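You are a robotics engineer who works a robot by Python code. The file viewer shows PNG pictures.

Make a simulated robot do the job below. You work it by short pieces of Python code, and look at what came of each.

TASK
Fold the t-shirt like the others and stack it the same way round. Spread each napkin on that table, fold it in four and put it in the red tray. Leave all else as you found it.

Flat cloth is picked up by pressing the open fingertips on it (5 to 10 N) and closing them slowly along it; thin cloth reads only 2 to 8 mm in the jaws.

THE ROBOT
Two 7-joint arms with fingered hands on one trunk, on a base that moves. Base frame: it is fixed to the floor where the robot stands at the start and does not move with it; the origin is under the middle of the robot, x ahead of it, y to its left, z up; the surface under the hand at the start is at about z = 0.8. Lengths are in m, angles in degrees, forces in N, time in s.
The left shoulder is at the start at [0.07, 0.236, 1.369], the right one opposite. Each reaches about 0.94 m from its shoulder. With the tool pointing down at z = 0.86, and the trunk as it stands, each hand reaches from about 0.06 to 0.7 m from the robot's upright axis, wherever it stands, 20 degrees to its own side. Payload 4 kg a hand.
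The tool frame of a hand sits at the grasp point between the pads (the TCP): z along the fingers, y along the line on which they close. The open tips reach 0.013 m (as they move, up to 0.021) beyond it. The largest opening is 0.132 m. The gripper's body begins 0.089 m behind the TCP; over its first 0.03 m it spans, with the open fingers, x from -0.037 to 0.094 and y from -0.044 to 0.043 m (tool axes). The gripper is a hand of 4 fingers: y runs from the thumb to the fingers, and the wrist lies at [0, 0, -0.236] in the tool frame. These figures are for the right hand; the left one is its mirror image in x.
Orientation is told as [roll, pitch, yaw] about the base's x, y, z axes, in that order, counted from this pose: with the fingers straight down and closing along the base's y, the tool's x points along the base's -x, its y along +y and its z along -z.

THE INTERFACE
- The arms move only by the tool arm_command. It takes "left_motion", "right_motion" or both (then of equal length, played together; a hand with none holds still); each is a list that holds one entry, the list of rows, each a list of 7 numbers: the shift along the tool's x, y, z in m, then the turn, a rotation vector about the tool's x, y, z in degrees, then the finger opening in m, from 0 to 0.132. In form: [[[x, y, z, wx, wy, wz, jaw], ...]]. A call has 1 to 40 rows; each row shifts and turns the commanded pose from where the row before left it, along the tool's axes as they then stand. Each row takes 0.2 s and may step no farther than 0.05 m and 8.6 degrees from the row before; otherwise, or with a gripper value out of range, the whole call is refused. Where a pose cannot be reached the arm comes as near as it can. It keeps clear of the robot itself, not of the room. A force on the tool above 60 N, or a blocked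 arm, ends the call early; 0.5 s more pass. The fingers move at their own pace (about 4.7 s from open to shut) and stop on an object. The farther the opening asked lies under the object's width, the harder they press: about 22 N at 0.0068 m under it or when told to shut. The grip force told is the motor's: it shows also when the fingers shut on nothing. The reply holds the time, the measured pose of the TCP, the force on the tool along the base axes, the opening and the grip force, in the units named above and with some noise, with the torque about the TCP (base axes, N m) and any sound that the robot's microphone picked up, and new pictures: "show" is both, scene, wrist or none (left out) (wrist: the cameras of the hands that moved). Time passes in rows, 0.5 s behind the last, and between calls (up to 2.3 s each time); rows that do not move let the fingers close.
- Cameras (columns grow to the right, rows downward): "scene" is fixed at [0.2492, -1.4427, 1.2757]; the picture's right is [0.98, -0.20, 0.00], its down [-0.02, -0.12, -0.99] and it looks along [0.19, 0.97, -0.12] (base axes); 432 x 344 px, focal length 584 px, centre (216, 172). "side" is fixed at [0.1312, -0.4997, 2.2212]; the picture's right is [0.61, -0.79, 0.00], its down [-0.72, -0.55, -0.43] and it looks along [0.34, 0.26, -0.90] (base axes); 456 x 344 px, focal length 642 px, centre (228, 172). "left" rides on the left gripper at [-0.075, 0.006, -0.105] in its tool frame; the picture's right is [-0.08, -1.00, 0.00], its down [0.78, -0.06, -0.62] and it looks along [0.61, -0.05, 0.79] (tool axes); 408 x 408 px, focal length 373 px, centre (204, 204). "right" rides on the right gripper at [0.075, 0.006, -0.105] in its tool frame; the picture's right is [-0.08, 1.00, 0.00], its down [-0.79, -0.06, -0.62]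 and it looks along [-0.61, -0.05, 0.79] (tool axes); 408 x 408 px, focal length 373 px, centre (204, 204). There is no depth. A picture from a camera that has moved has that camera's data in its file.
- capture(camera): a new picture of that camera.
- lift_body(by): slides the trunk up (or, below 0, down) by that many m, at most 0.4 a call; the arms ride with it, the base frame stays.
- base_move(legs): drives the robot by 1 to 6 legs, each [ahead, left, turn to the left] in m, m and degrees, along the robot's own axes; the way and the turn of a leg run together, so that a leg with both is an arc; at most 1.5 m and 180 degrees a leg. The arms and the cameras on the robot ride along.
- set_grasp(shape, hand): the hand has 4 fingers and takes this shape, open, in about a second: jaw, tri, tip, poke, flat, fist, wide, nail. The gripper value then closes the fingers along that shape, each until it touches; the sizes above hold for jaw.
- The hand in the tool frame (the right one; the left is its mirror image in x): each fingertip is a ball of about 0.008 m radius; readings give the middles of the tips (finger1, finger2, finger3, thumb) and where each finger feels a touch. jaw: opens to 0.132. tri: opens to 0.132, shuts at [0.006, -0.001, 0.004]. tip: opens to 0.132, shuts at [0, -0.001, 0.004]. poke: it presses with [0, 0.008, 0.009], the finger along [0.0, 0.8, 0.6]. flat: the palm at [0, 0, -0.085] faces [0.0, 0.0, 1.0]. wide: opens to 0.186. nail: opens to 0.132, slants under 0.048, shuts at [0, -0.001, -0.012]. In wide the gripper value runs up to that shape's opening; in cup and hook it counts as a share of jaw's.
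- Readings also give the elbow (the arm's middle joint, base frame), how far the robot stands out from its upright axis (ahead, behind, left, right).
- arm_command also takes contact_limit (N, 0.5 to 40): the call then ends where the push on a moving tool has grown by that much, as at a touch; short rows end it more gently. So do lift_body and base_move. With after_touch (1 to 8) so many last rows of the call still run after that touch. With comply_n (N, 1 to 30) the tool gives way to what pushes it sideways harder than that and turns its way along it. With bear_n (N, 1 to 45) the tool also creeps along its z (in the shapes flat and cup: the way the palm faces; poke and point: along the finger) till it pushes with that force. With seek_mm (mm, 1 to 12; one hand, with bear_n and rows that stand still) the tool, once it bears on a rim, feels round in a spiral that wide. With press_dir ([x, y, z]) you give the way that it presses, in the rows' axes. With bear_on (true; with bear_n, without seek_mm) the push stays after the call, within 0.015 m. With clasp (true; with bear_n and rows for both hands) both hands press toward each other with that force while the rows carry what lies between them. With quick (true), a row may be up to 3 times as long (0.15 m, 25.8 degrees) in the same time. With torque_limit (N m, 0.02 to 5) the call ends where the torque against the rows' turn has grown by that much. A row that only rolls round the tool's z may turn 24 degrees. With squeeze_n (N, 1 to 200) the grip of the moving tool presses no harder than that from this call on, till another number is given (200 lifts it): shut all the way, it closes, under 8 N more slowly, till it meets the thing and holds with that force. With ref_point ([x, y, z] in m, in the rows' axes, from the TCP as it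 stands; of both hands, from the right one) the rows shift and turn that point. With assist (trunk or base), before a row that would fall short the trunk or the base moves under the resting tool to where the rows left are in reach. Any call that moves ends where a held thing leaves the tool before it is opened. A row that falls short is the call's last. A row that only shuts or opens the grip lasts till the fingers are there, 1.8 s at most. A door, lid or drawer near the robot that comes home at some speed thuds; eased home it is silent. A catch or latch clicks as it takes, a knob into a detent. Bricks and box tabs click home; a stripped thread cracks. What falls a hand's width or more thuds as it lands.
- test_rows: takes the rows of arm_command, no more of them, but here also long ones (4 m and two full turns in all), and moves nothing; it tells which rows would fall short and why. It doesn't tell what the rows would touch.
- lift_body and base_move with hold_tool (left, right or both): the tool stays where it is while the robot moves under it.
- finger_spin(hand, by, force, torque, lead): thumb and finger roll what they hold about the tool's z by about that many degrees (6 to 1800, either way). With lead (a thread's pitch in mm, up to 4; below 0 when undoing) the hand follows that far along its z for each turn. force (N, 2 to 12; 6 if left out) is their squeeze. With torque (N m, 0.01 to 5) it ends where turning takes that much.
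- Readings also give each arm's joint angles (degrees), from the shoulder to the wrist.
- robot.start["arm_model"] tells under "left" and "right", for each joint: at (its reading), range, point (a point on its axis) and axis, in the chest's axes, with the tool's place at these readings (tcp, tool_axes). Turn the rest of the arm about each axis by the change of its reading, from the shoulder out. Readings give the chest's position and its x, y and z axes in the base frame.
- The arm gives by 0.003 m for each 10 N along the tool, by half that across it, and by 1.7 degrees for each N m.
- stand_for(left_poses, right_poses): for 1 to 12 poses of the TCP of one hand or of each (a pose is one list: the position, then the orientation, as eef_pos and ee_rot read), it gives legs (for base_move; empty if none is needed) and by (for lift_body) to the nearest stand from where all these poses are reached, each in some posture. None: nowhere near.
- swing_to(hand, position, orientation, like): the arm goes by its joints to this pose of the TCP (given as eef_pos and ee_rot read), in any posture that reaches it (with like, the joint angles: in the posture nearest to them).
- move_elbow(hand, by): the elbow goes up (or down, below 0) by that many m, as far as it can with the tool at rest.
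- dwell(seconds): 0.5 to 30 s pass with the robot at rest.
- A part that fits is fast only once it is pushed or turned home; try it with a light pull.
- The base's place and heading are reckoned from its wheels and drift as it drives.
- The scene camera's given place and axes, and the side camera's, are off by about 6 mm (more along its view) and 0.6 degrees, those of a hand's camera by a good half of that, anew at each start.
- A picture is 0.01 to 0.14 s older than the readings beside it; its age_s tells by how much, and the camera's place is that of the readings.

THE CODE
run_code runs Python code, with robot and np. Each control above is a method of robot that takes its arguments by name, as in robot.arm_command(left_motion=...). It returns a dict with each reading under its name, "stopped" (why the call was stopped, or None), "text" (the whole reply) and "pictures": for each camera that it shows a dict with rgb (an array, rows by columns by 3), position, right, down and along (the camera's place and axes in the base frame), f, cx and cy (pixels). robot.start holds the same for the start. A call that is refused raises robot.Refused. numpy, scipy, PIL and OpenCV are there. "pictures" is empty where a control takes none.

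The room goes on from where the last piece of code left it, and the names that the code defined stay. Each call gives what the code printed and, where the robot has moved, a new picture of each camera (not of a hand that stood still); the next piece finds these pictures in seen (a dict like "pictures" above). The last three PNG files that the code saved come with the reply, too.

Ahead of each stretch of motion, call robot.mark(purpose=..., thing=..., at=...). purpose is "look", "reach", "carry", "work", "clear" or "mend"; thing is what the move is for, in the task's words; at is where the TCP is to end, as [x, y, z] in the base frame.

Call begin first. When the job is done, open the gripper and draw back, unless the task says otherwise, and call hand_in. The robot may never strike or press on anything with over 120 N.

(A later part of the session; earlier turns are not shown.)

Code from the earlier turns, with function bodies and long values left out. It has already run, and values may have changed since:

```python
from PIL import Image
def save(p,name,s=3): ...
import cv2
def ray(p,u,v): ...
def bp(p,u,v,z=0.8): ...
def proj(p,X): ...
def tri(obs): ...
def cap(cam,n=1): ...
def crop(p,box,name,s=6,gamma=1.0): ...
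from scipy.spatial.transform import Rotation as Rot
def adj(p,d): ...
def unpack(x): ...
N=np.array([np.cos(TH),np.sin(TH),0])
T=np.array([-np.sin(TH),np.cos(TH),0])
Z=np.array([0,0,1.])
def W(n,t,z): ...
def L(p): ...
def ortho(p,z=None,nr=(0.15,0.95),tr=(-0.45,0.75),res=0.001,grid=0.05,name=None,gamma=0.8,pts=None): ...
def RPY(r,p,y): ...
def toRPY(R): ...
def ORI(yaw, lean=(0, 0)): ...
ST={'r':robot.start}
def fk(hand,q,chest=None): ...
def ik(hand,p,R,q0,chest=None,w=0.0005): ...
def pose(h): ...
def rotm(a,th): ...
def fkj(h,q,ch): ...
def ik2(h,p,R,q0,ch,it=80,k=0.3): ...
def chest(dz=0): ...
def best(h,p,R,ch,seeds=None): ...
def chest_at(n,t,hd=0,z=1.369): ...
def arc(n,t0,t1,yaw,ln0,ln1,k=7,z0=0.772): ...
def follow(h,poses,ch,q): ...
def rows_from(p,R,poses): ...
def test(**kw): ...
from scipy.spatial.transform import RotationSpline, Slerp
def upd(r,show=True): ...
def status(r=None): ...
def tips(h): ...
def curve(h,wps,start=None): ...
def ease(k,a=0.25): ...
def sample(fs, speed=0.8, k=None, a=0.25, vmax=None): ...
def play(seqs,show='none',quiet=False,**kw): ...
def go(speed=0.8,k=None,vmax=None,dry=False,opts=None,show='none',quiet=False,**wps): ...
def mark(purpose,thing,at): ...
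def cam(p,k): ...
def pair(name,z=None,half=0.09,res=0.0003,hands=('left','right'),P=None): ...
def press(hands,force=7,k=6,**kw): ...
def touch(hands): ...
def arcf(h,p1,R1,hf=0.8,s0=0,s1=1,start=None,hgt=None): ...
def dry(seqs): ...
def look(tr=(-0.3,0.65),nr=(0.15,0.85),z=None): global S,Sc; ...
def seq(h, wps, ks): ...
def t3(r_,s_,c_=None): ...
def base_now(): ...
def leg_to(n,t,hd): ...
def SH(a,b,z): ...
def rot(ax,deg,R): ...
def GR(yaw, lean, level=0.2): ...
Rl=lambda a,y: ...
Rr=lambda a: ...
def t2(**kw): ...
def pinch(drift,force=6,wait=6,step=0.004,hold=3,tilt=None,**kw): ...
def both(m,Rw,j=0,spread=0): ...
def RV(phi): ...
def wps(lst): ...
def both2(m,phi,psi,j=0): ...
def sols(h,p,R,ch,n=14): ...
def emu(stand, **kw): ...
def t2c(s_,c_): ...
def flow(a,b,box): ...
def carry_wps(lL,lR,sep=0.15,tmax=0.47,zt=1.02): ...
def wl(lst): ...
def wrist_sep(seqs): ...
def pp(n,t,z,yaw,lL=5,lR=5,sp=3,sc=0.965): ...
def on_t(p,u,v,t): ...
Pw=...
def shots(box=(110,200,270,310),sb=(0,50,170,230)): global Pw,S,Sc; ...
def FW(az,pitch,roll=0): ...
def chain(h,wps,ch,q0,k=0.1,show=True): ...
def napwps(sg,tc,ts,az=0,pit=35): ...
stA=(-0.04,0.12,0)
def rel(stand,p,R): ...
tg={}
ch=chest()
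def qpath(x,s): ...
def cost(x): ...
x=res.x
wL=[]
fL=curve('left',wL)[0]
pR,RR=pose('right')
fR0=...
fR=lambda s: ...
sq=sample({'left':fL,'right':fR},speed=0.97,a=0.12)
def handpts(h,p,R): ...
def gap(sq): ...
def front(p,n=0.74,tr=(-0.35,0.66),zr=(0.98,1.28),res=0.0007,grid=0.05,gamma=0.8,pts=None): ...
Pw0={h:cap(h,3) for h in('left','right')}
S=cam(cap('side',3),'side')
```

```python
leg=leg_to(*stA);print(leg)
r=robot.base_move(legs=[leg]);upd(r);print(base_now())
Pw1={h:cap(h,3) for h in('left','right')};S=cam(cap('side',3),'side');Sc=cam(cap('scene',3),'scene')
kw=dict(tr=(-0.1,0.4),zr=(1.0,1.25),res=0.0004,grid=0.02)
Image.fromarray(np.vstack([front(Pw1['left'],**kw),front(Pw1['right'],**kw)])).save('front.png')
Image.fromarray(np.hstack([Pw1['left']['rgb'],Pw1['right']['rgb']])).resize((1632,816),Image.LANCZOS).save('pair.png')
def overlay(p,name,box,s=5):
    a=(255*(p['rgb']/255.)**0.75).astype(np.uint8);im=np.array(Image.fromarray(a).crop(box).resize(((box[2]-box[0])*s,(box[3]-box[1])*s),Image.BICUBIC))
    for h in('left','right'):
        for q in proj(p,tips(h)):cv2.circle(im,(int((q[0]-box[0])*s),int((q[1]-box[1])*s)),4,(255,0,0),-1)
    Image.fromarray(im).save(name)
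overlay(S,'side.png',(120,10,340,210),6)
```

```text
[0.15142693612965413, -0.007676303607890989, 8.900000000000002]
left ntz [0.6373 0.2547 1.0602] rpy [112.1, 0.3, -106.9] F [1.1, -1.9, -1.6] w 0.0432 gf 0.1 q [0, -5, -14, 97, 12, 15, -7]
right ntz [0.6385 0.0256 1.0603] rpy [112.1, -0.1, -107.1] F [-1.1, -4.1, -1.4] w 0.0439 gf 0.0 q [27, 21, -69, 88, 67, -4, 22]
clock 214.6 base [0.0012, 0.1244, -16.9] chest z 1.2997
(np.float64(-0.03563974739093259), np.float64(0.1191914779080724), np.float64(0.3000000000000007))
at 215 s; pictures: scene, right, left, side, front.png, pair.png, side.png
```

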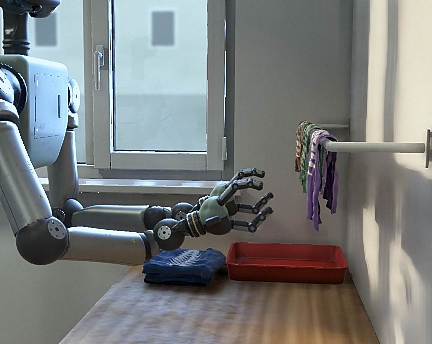

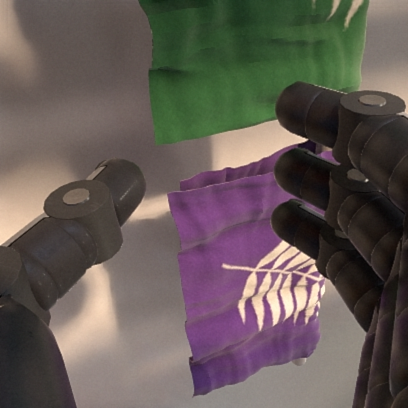

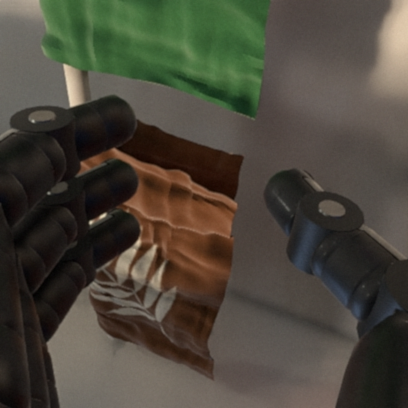

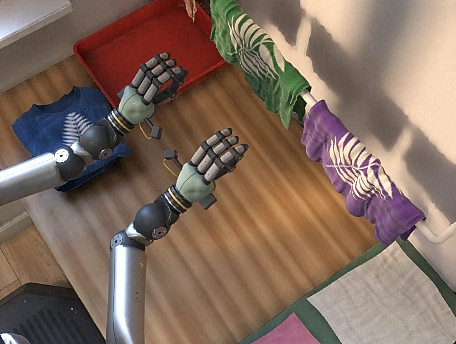

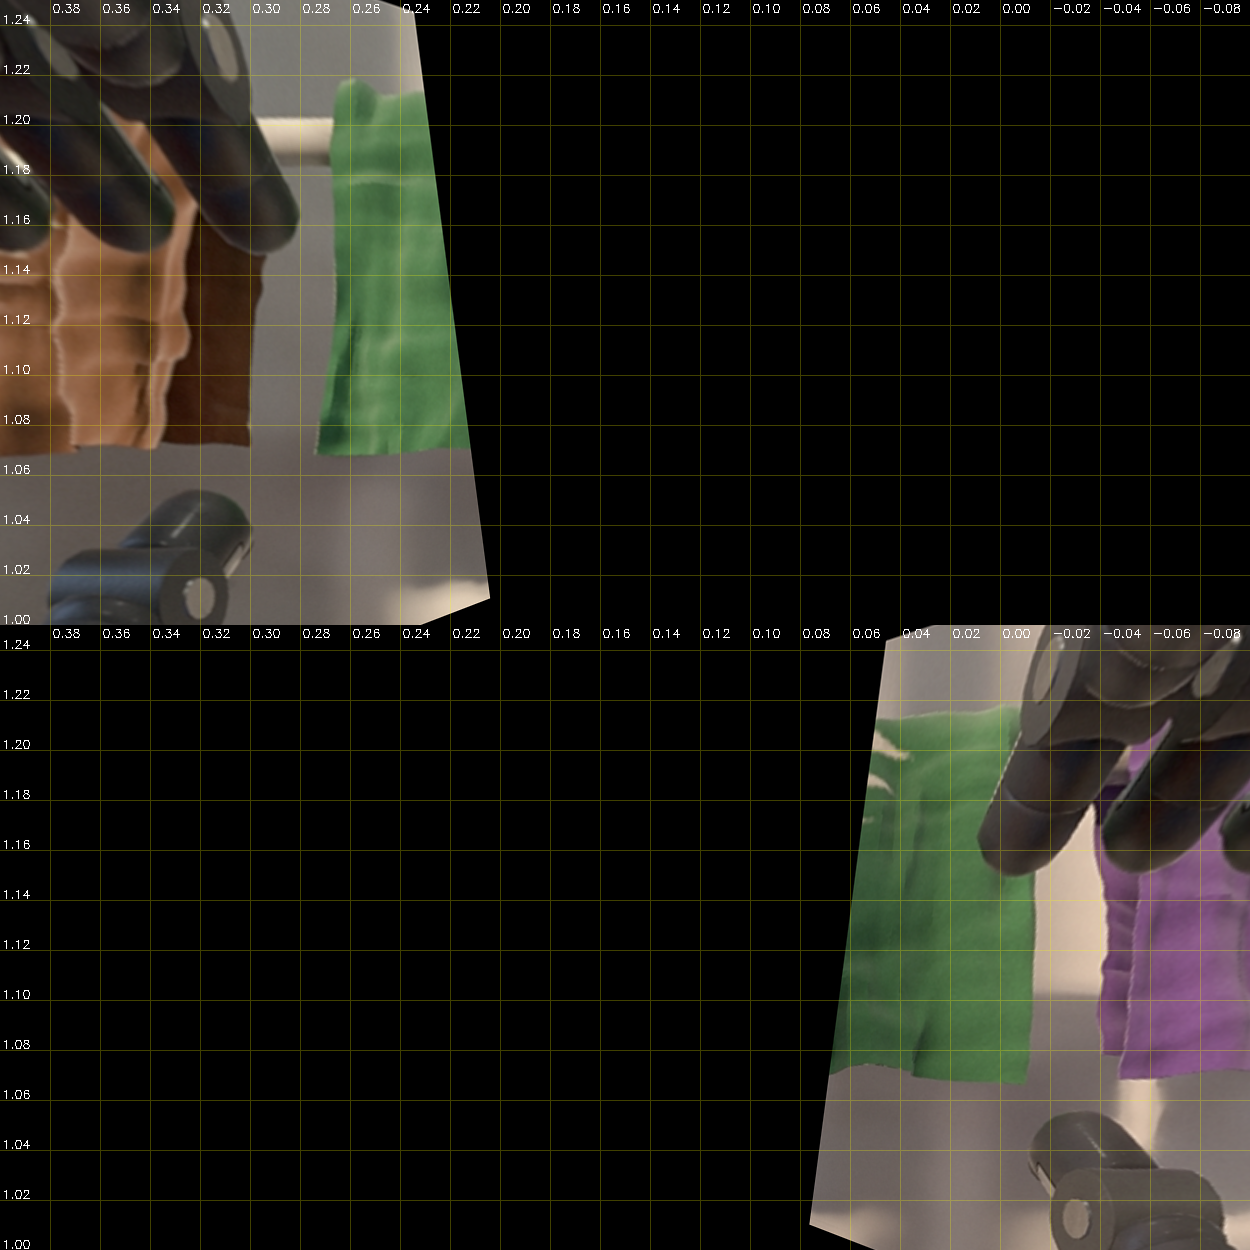

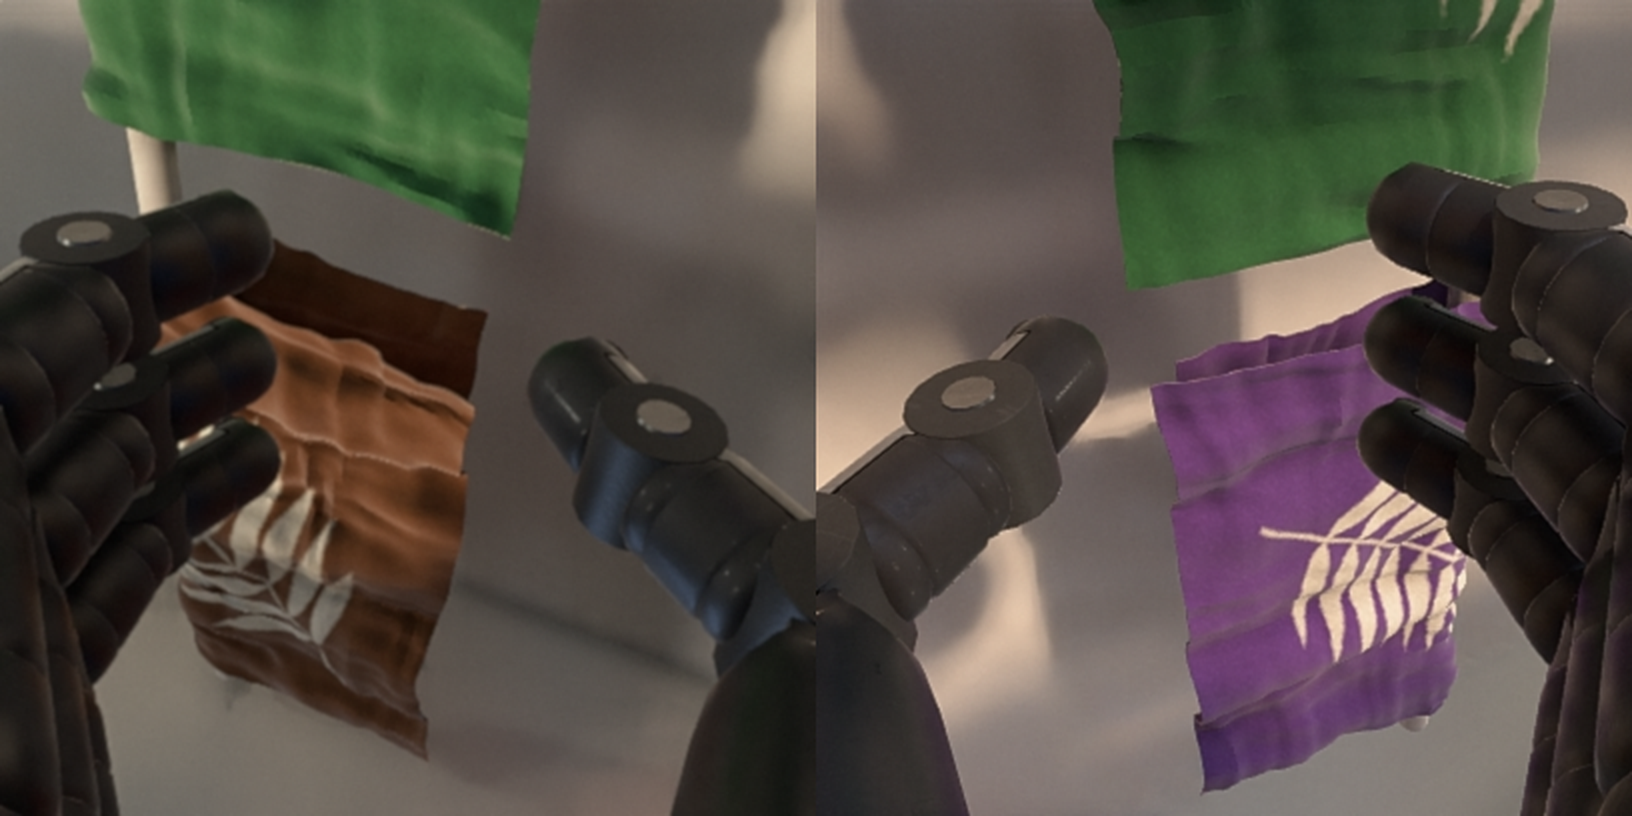

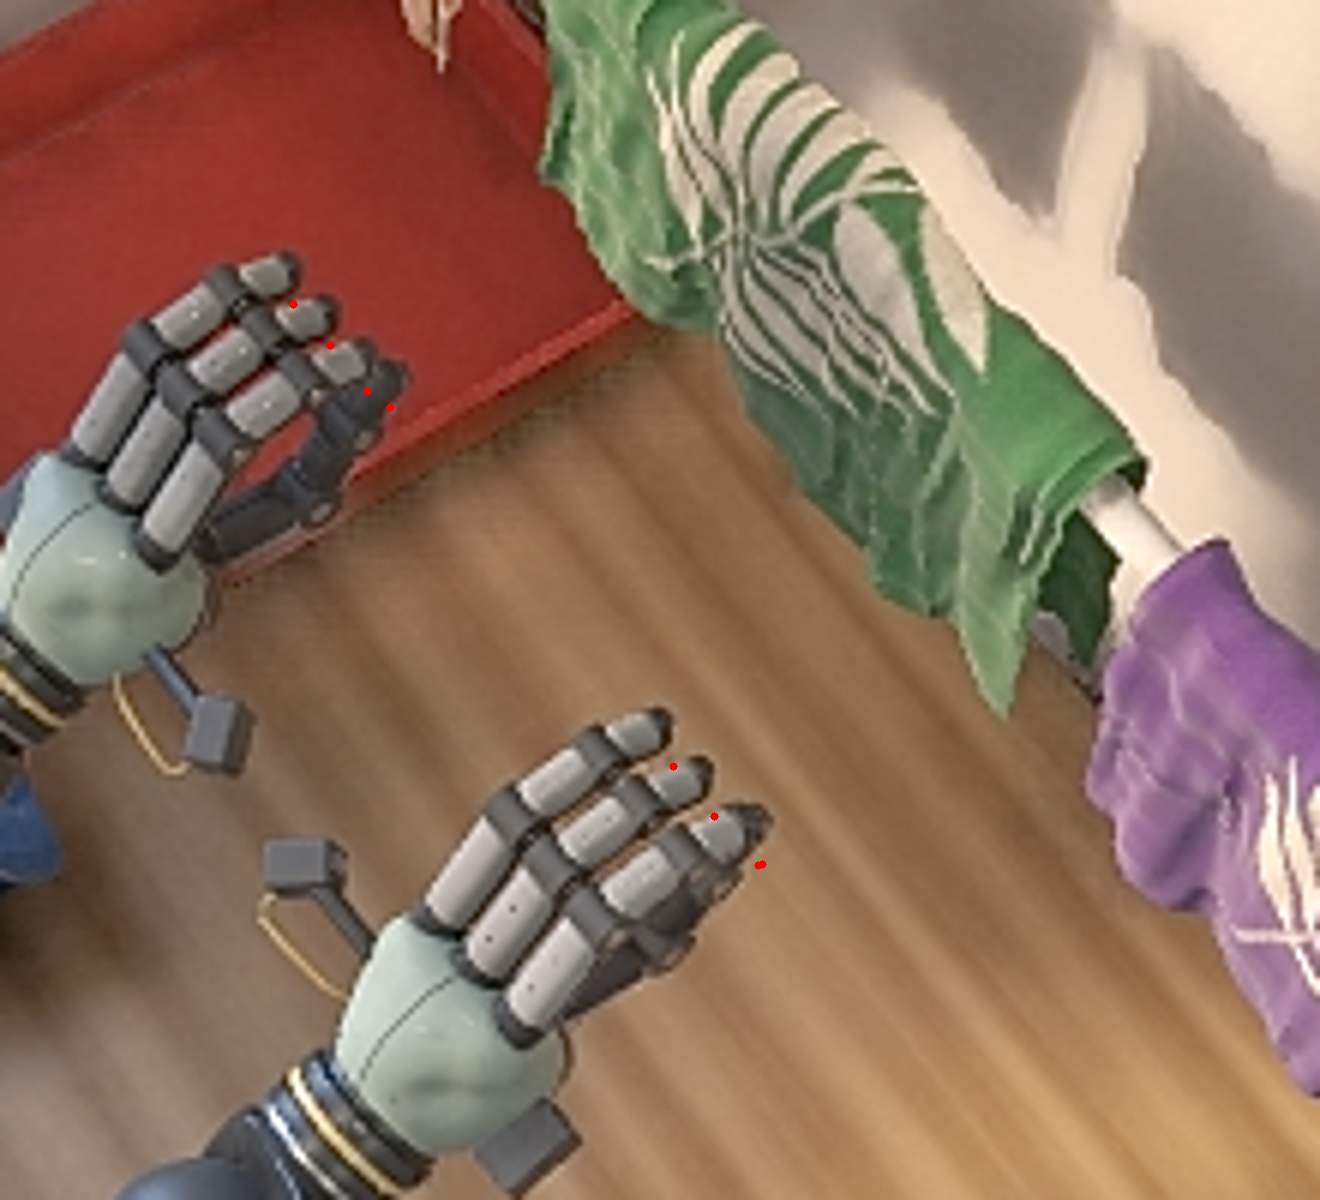

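```python
def offs(p,box,s,obs):
    out=[]
    for h,i,u,v in obs:
        q=tips(h)[i];out.append(L(q-bp(p,box[0]+u/s,box[1]+v/s,q[2])))
    print(np.round(out,4));return np.mean(out,0)
o=offs(S,(120,10),6,[('left',0,362,353),('left',1,325,311),('left',2,287,270),('left',3,388,378),('right',0,660,725),('right',1,700,772)])
print(o)
OFF=W(o[0],o[1],0)
def sh(p): q=dict(p);q['position']=(np.array(p['position'])+OFF).tolist();return q
St=sh(S)
X,e=tri([(Pw1['left'],256,119),(St,120+545/6,10+182/6)]);print('green L corner',L(X).round(4),e)
X,e=tri([(Pw1['right'],(1128-816)/2,289/2),(St,120+1003/6,10+718/6)]);print('green R corner',L(X).round(4),e)
# lower edge: side-camera outline points at the edge height
for u,v in[(545,182),(572,200),(585,245),(610,285),(650,318),(700,330),(870,585),(935,615),(958,620),(970,670),(1003,718)]:
    print((u,v),L(bp(St,120+u/6,10+v/6,1.069)).round(3))
print('back flap right corner',[L(bp(St,120+1092/6,10+680/6,z)).round(3) for z in(1.06,1.08,1.10)])
```

```text
[[-0.0074 -0.0146  0.    ]
 [-0.0065 -0.0135  0.    ]
 [-0.0061 -0.0136  0.    ]
 [-0.0066 -0.0114  0.    ]
 [-0.0055 -0.0156  0.    ]
 [-0.0057 -0.0162  0.    ]]
[-0.0063 -0.0142  0.    ]
green L corner [0.7367 0.2711 1.0666] [array([ 0.8, -1.2]), array([-0.3, -0.2])]
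green R corner [ 0.7359 -0.0062  1.0661] [array([ 0.5, -2.1]), array([0.1, 0.6])]
(545, 182) [0.736 0.269 1.069]
(572, 200) [0.739 0.256 1.069]
(585, 245) [0.732 0.237 1.069]
(610, 285) [0.729 0.218 1.069]
(650, 318) [0.733 0.198 1.069]
(700, 330) [0.744 0.183 1.069]
(870, 585) [0.73  0.063 1.069]
(935, 615) [0.741 0.04  1.069]
(958, 620) [0.746 0.034 1.069]
(970, 670) [0.738 0.015 1.069]
(1003, 718) [ 0.735 -0.006  1.069]
back flap right corner [array([ 0.773, -0.008,  1.06 ]), array([ 0.765, -0.016,  1.08 ]), array([ 0.756, -0.024,  1.1  ])]
at 215 s; pictures: none, as the robot has not moved
```

```python
def flap_seq(G,az,pit=38,jw=0.044):
    # G: {hand:(n,t,z_edge)} point of the lower edge to be pinched
    w={}
    for h,g in G.items():
        a=az[h];f=np.cos(np.radians(a))*N+np.sin(np.radians(a))*T;c=W(*g);R=FW(a,pit)
        w[h]=[(c-0.04*f-0.002*Z,R,jw),(c-0.004*f+0.007*Z,R,jw)]
    sq=sample({h:curve(h,w[h])[0] for h in w},vmax=0.018)
    for h in w:
        p,R,_=w[h][-1]
        sq[h]+= [(p+0.005*Z,R,jw),(p+0.009*Z,R,jw-0.005),(p+0.011*Z,R,jw-0.011)]+[(p+0.011*Z,R,max(0,jw-0.011-0.0056*(i+1))) for i in range(8)]
    return sq
sq=flap_seq({'left':(0.735,0.244,1.067),'right':(0.739,0.021,1.067)},{'left':0,'right':0})
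print(gap(sq))
def wshots(name='pair.png'):
    global Pw
    Pw={h:cap(h,2) for h in ('left','right')}
    Image.fromarray((255*(np.hstack([Pw['left']['rgb'],Pw['right']['rgb']])/255.)**0.75).astype(np.uint8)).resize((1632,816),Image.LANCZOS).save(name)
if dry(sq):
    r=play(sq);wshots()
    Sc=cam(cap('scene',3),'scene');crop(Sc,(230,110,360,260),'scene_c.png',7,0.7)
    S=cam(cap('side',3),'side');crop(S,(150,0,330,170),'side.png',6,0.7)
```

```text
0.027
20 every row is in reach
left 
left ntz [0.7311 0.2443 1.0848] rpy [128.0, -0.1, -107.2] F [0.9, -3.0, -1.6] w 0.002 gf 22.1 q [22, -8, -10, 63, 11, 42, -3]
right ntz [0.7357 0.0211 1.0854] rpy [127.9, 0.1, -107.1] F [-2.1, -3.4, -3.0] w 0.0 gf 22.1 q [38, 2, -58, 44, 66, 22, 43]
clock 221.3 base [0.0011, 0.1244, -16.9] chest z 1.2996
at 221 s; pictures: scene, right, left, side, pair.png, scene_c.png, side.png
```

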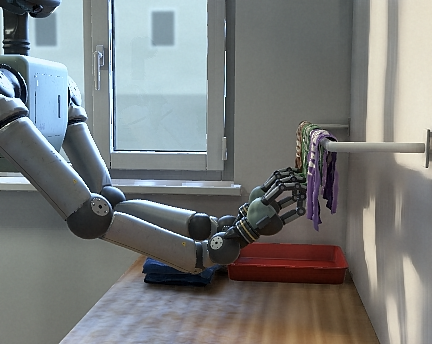

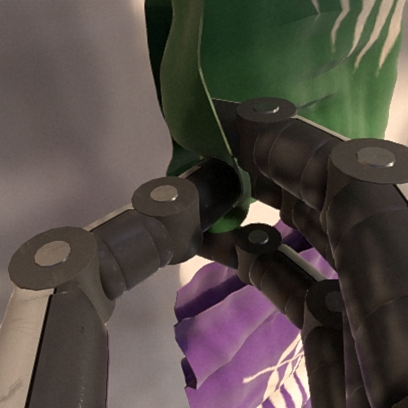

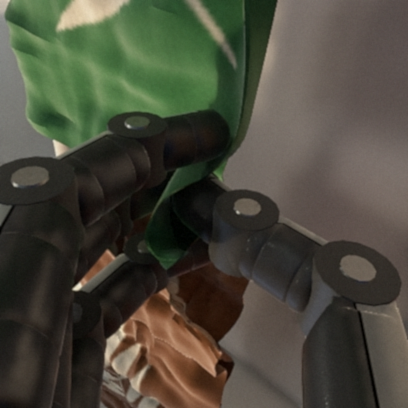

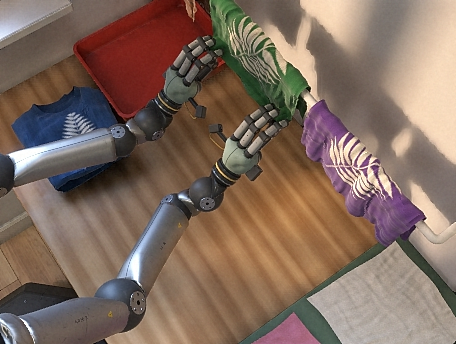

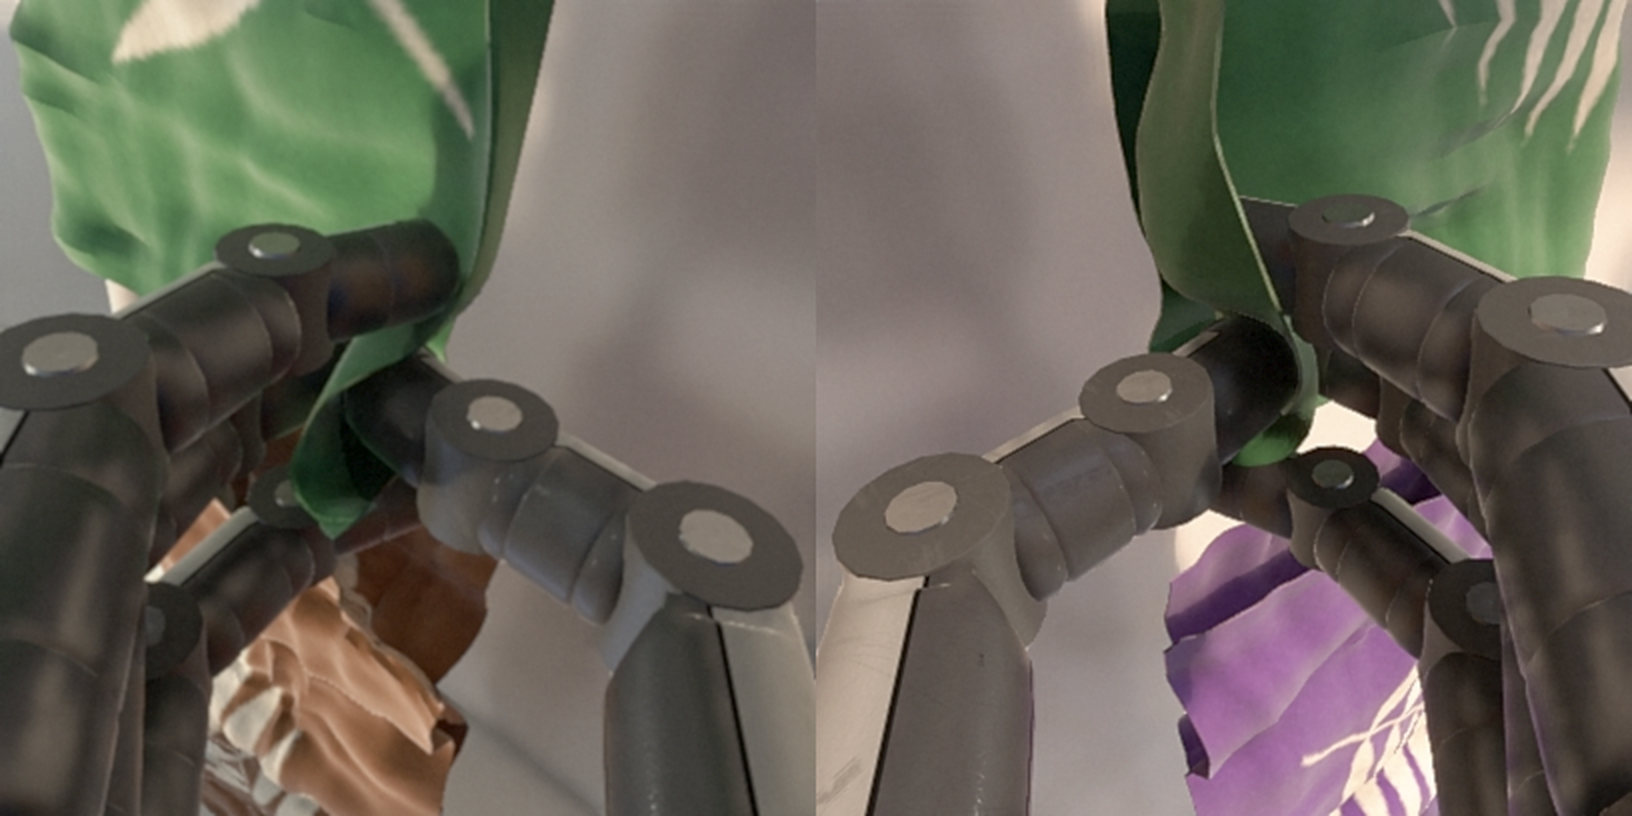

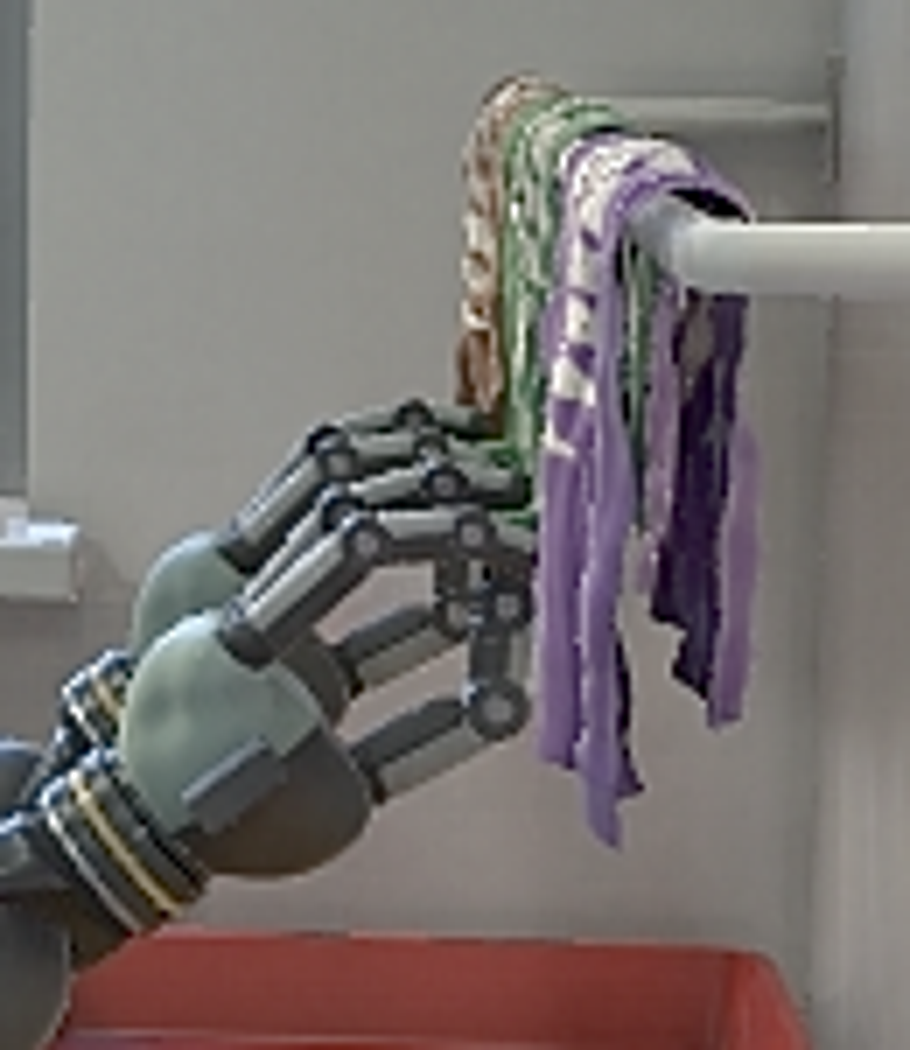

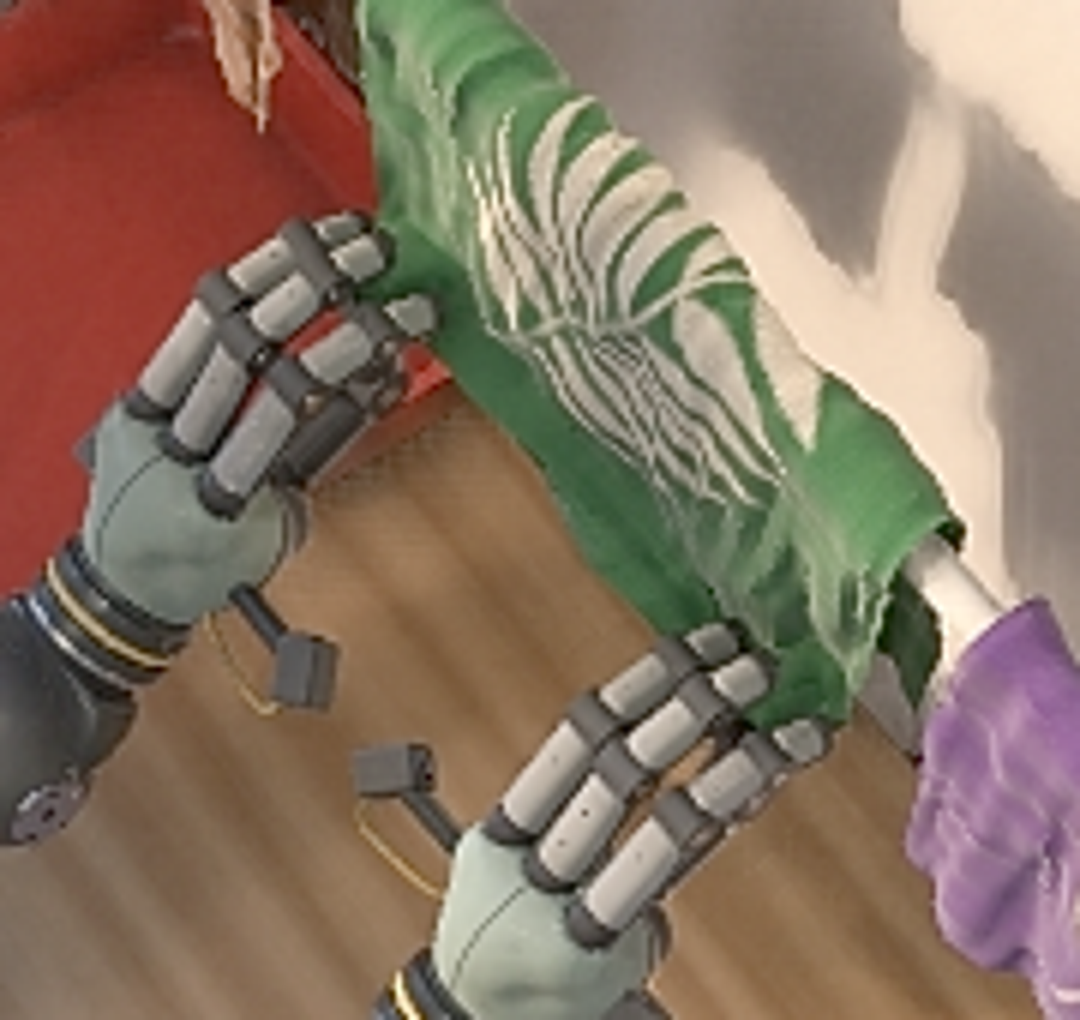

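```python
def two(n,tc,z,pit,sep,az=0,dn=0):
    v=-np.sin(np.radians(az))*N+np.cos(np.radians(az))*T
    return {h:(W(n+sg*dn,tc,z)+sg*sep/2*v,FW(az,pit),0.0) for h,sg in(('left',1),('right',-1))}
def wl2(lst):
    ps=[two(*a) for a in lst];return {h:[p[h] for p in ps] for h in('left','right')}
def mk(lst,**kw):
    w=wl2(lst);return sample({h:curve(h,w[h])[0] for h in w},**kw)
sq=mk([(0.66,0.131,1.125,34,0.224),(0.56,0.122,1.15,28,0.226),(0.47,0.11,1.14,22,0.228)],vmax=0.02)
mark('carry','napkin',W(0.38,0.09,0.79))
if dry(sq):
    r=play(sq);wshots()
    Sc=cam(cap('scene',3),'scene');crop(Sc,(130,110,360,310),'scene_c.png',5,0.7)
```

```text
18 every row is in reach
left 
left ntz [0.4694 0.2219 1.1401] rpy [111.8, 0.0, -107.4] F [-0.6, -5.6, -1.9] w 0.001 gf 22.3 q [-24, -3, -27, 130, 16, 8, -20]
right ntz [ 0.4684 -0.0028  1.1399] rpy [112.5, -0.3, -107.1] F [0.0, -0.2, -2.3] w 0.0 gf 22.1 q [5, 31, -64, 129, 68, 1, -6]
clock 225.4 base [0.0011, 0.1244, -16.9] chest z 1.2997
at 226 s; pictures: scene, right, left, side, pair.png, scene_c.png
```

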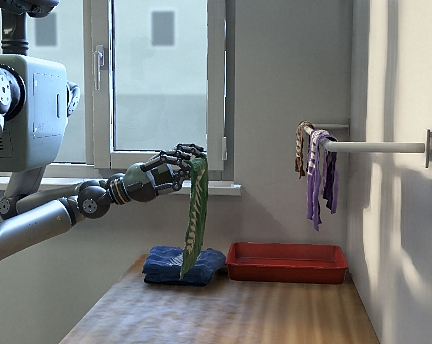

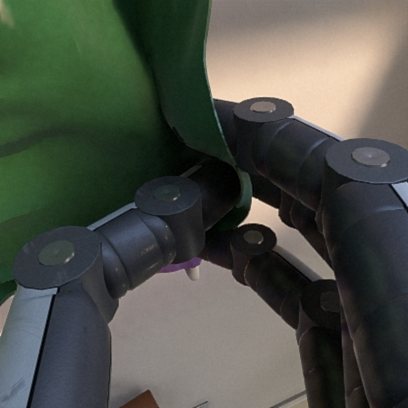

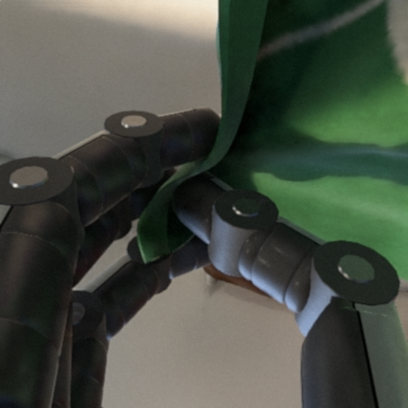

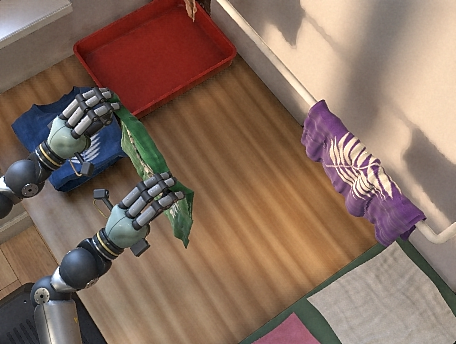

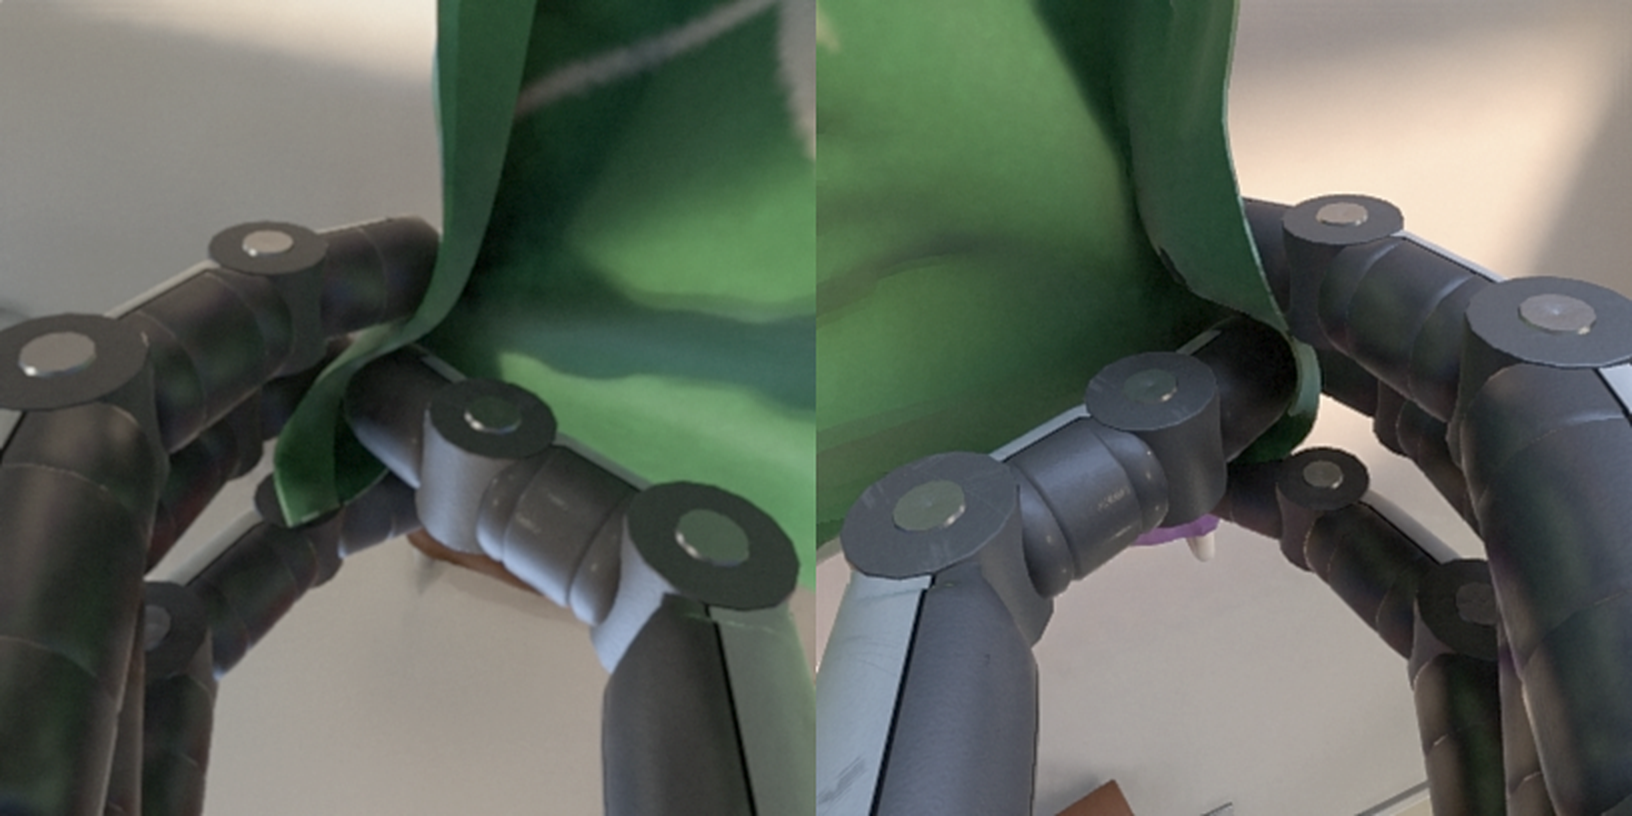

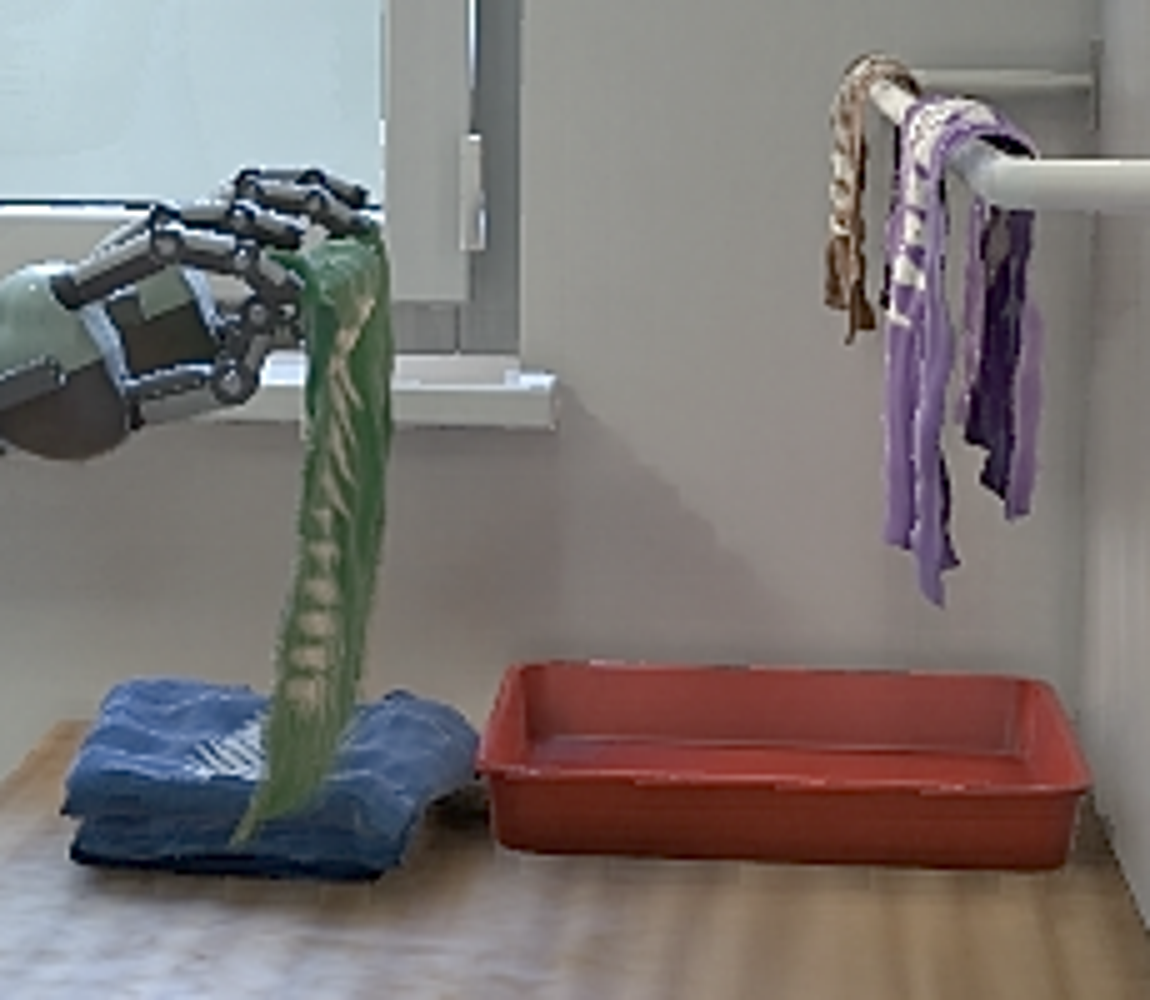

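```python
Sc=cam(cap('scene',4),'scene');crop(Sc,(150,130,250,300),'scene_c.png',7,0.7)
S=cam(cap('side',3),'side');crop(S,(60,60,240,270),'side.png',6,0.7)
```

```text
at 229 s; pictures: scene_c.png, side.png
```

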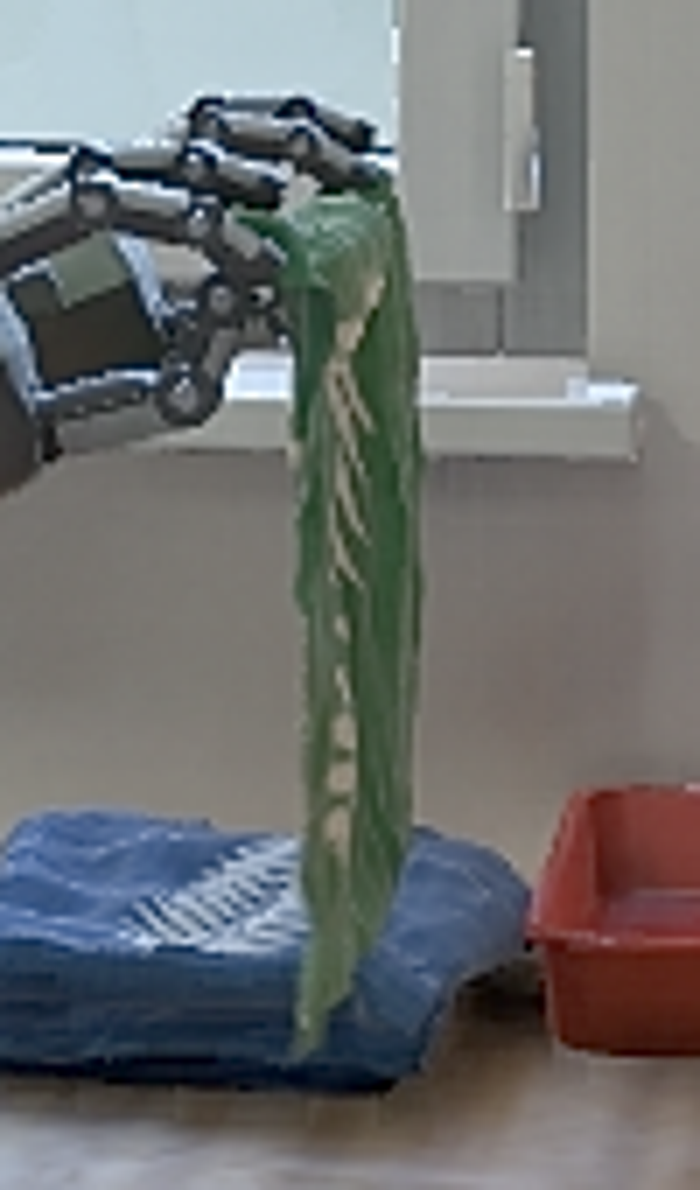

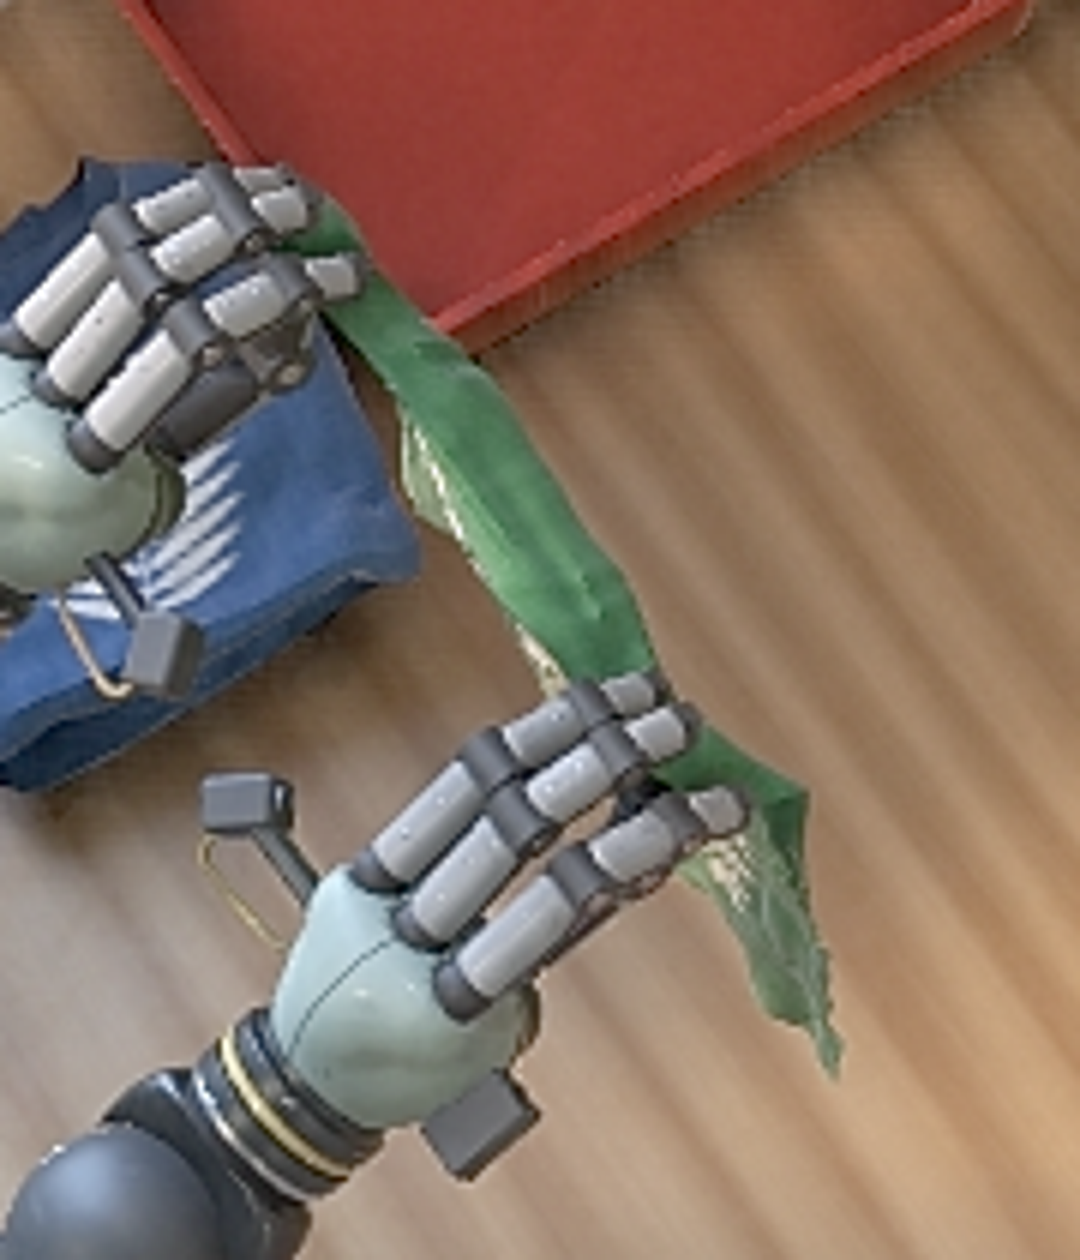

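```python
X,e=tri([(Sc,192.9,281.1),(S,199.2,240)]);print('bottom right corner',L(X).round(3),e)
Ln=1.14-X[2];print(Ln)
zt=0.76+Ln+0.004
tc=0.095
lst=[(0.58,0.10,1.11,0,0.222),(0.675,tc,zt+0.035,-15,0.222),(0.655,tc,zt-0.003,-20,0.222),(0.60,tc,zt-0.04,-25,0.222),(0.50,tc,zt-0.13,-35,0.222),(0.42,tc,zt-0.20,-45,0.222),(0.375,tc,0.795,-50,0.222)]
sq=mk(lst,vmax=0.022);dry(sq)
for h in('left','right'):
    w=wl2(lst)[h];chain(h,[('',p,R) for p,R,j in w],chest(),ST['r'][h+'_joint angles'],k=0.05)
print([ (h,np.round(ST['r'][h+'_fingertips'],3).tolist()) for h in('left','right')])
```

```text
bottom right corner [ 0.491 -0.025  0.878] [array([ 0.5, -0.1]), array([-0.4,  0.4])]
0.26164292813687917
45 every row is in reach
left 
  l          [  3   2 -36 121  41 -27 -17] e0.000 elb [0.07 0.35 0.95] wr [0.34 0.21 1.11] mg 23
  l          [ 21   6 -38 103  40 -47  -3] e0.000 elb [0.18 0.37 0.98] wr [0.45 0.21 1.12] mg 29
  l          [ 21  10 -43 104  43 -51   1] e0.000 elb [0.17 0.4  0.98] wr [0.43 0.21 1.1 ] mg 33
  l          [ 16  12 -48 110  52 -54  -4] e0.000 elb [0.14 0.41 0.97] wr [0.39 0.21 1.09] mg 32
  l          [  2  12 -49 116  59 -52 -12] e0.000 elb [0.06 0.41 0.96] wr [0.31 0.21 1.03] mg 25
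  l          [-10  11 -48 117  60 -52 -15] e0.000 elb [-0.01  0.4   0.96] wr [0.25 0.21 0.99] mg 24
  l          [-16  10 -47 117  60 -52 -17] e0.000 elb [-0.04  0.4   0.96] wr [0.22 0.21 0.98] mg 24
  r          [ 12  23 -47 124  53 -34  -3] e0.000 elb [ 0.12 -0.23  0.98] wr [ 0.34 -0.01  1.11] mg 20
  r          [ 23  21 -40 108  33 -51  15] e0.000 elb [ 0.19 -0.22  1.01] wr [ 0.45 -0.02  1.12] mg 36
  r          [ 20  22 -41 109  32 -54  16] e0.000 elb [ 0.17 -0.23  1.  ] wr [ 0.43 -0.02  1.1 ] mg 35
  r          [ 15  25 -45 115  40 -57  12] e0.000 elb [ 0.14 -0.24  0.99] wr [ 0.39 -0.02  1.09] mg 29
  r          [  3  28 -50 120  51 -57   6] e0.000 elb [ 0.07 -0.25  0.98] wr [ 0.31 -0.02  1.03] mg 24
  r          [ -6  28 -51 121  53 -58   4] e0.000 elb [ 0.02 -0.25  0.98] wr [ 0.25 -0.02  0.99] mg 23
  r          [-12  28 -52 122  54 -58   4] e0.000 elb [-0.01 -0.25  0.99] wr [ 0.22 -0.02  0.98] mg 22
[('left', [[-0.023, 0.002, 0.001], [0.0, 0.015, 0.005], [0.023, -0.002, 0.0], [0.0, 0.0, -0.002]]), ('right', [[0.023, -0.002, 0.002], [0.0, 0.015, 0.007], [-0.022, -0.006, 0.0], [0.001, 0.001, -0.001]])]
at 229 s; pictures: scene, side
```

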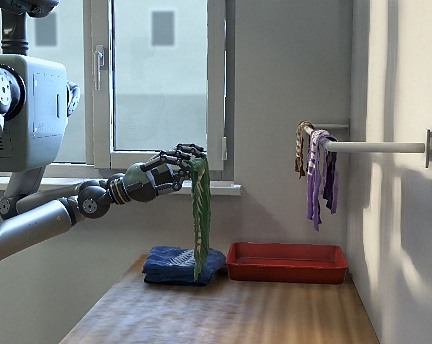

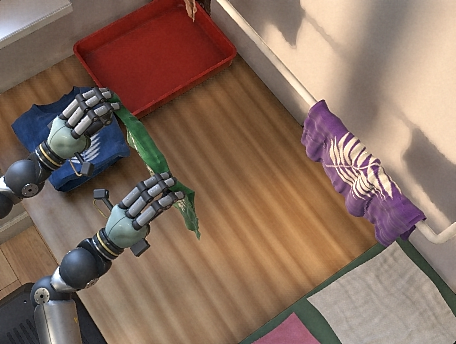

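```python
zt=1.036
lst=[(0.58,0.10,1.115,0,0.222),(0.68,tc,zt+0.03,-15,0.222),(0.655,tc,zt-0.004,-20,0.222),(0.595,tc,zt-0.045,-25,0.222),(0.495,tc,zt-0.135,-35,0.222),(0.415,tc,zt-0.21,-45,0.222),(0.372,tc,0.794,-50,0.222)]
sq=mk(lst,vmax=0.025)
if dry(sq):
    r=play(sq);look(tr=(-0.25,0.45),nr=(0.2,0.8));wshots()
```

```text
40 every row is in reach
left 
left ntz [0.3739 0.2073 0.7934] rpy [40.4, 0.0, -106.9] F [0.3, -1.2, -0.8] w 0.0 gf 22.2 q [-25, -1, -36, 118, 50, -46, -24]
right ntz [ 0.3713 -0.0146  0.7938] rpy [39.8, 0.1, -107.7] F [1.2, -0.8, -0.1] w 0.0 gf 21.8 q [-4, 33, -63, 122, 62, -60, 8]
clock 238.1 base [0.0011, 0.1244, -16.9] chest z 1.2999
at 238 s; pictures: scene, right, left, side, o_side.png, scene_c.png, pair.png
```

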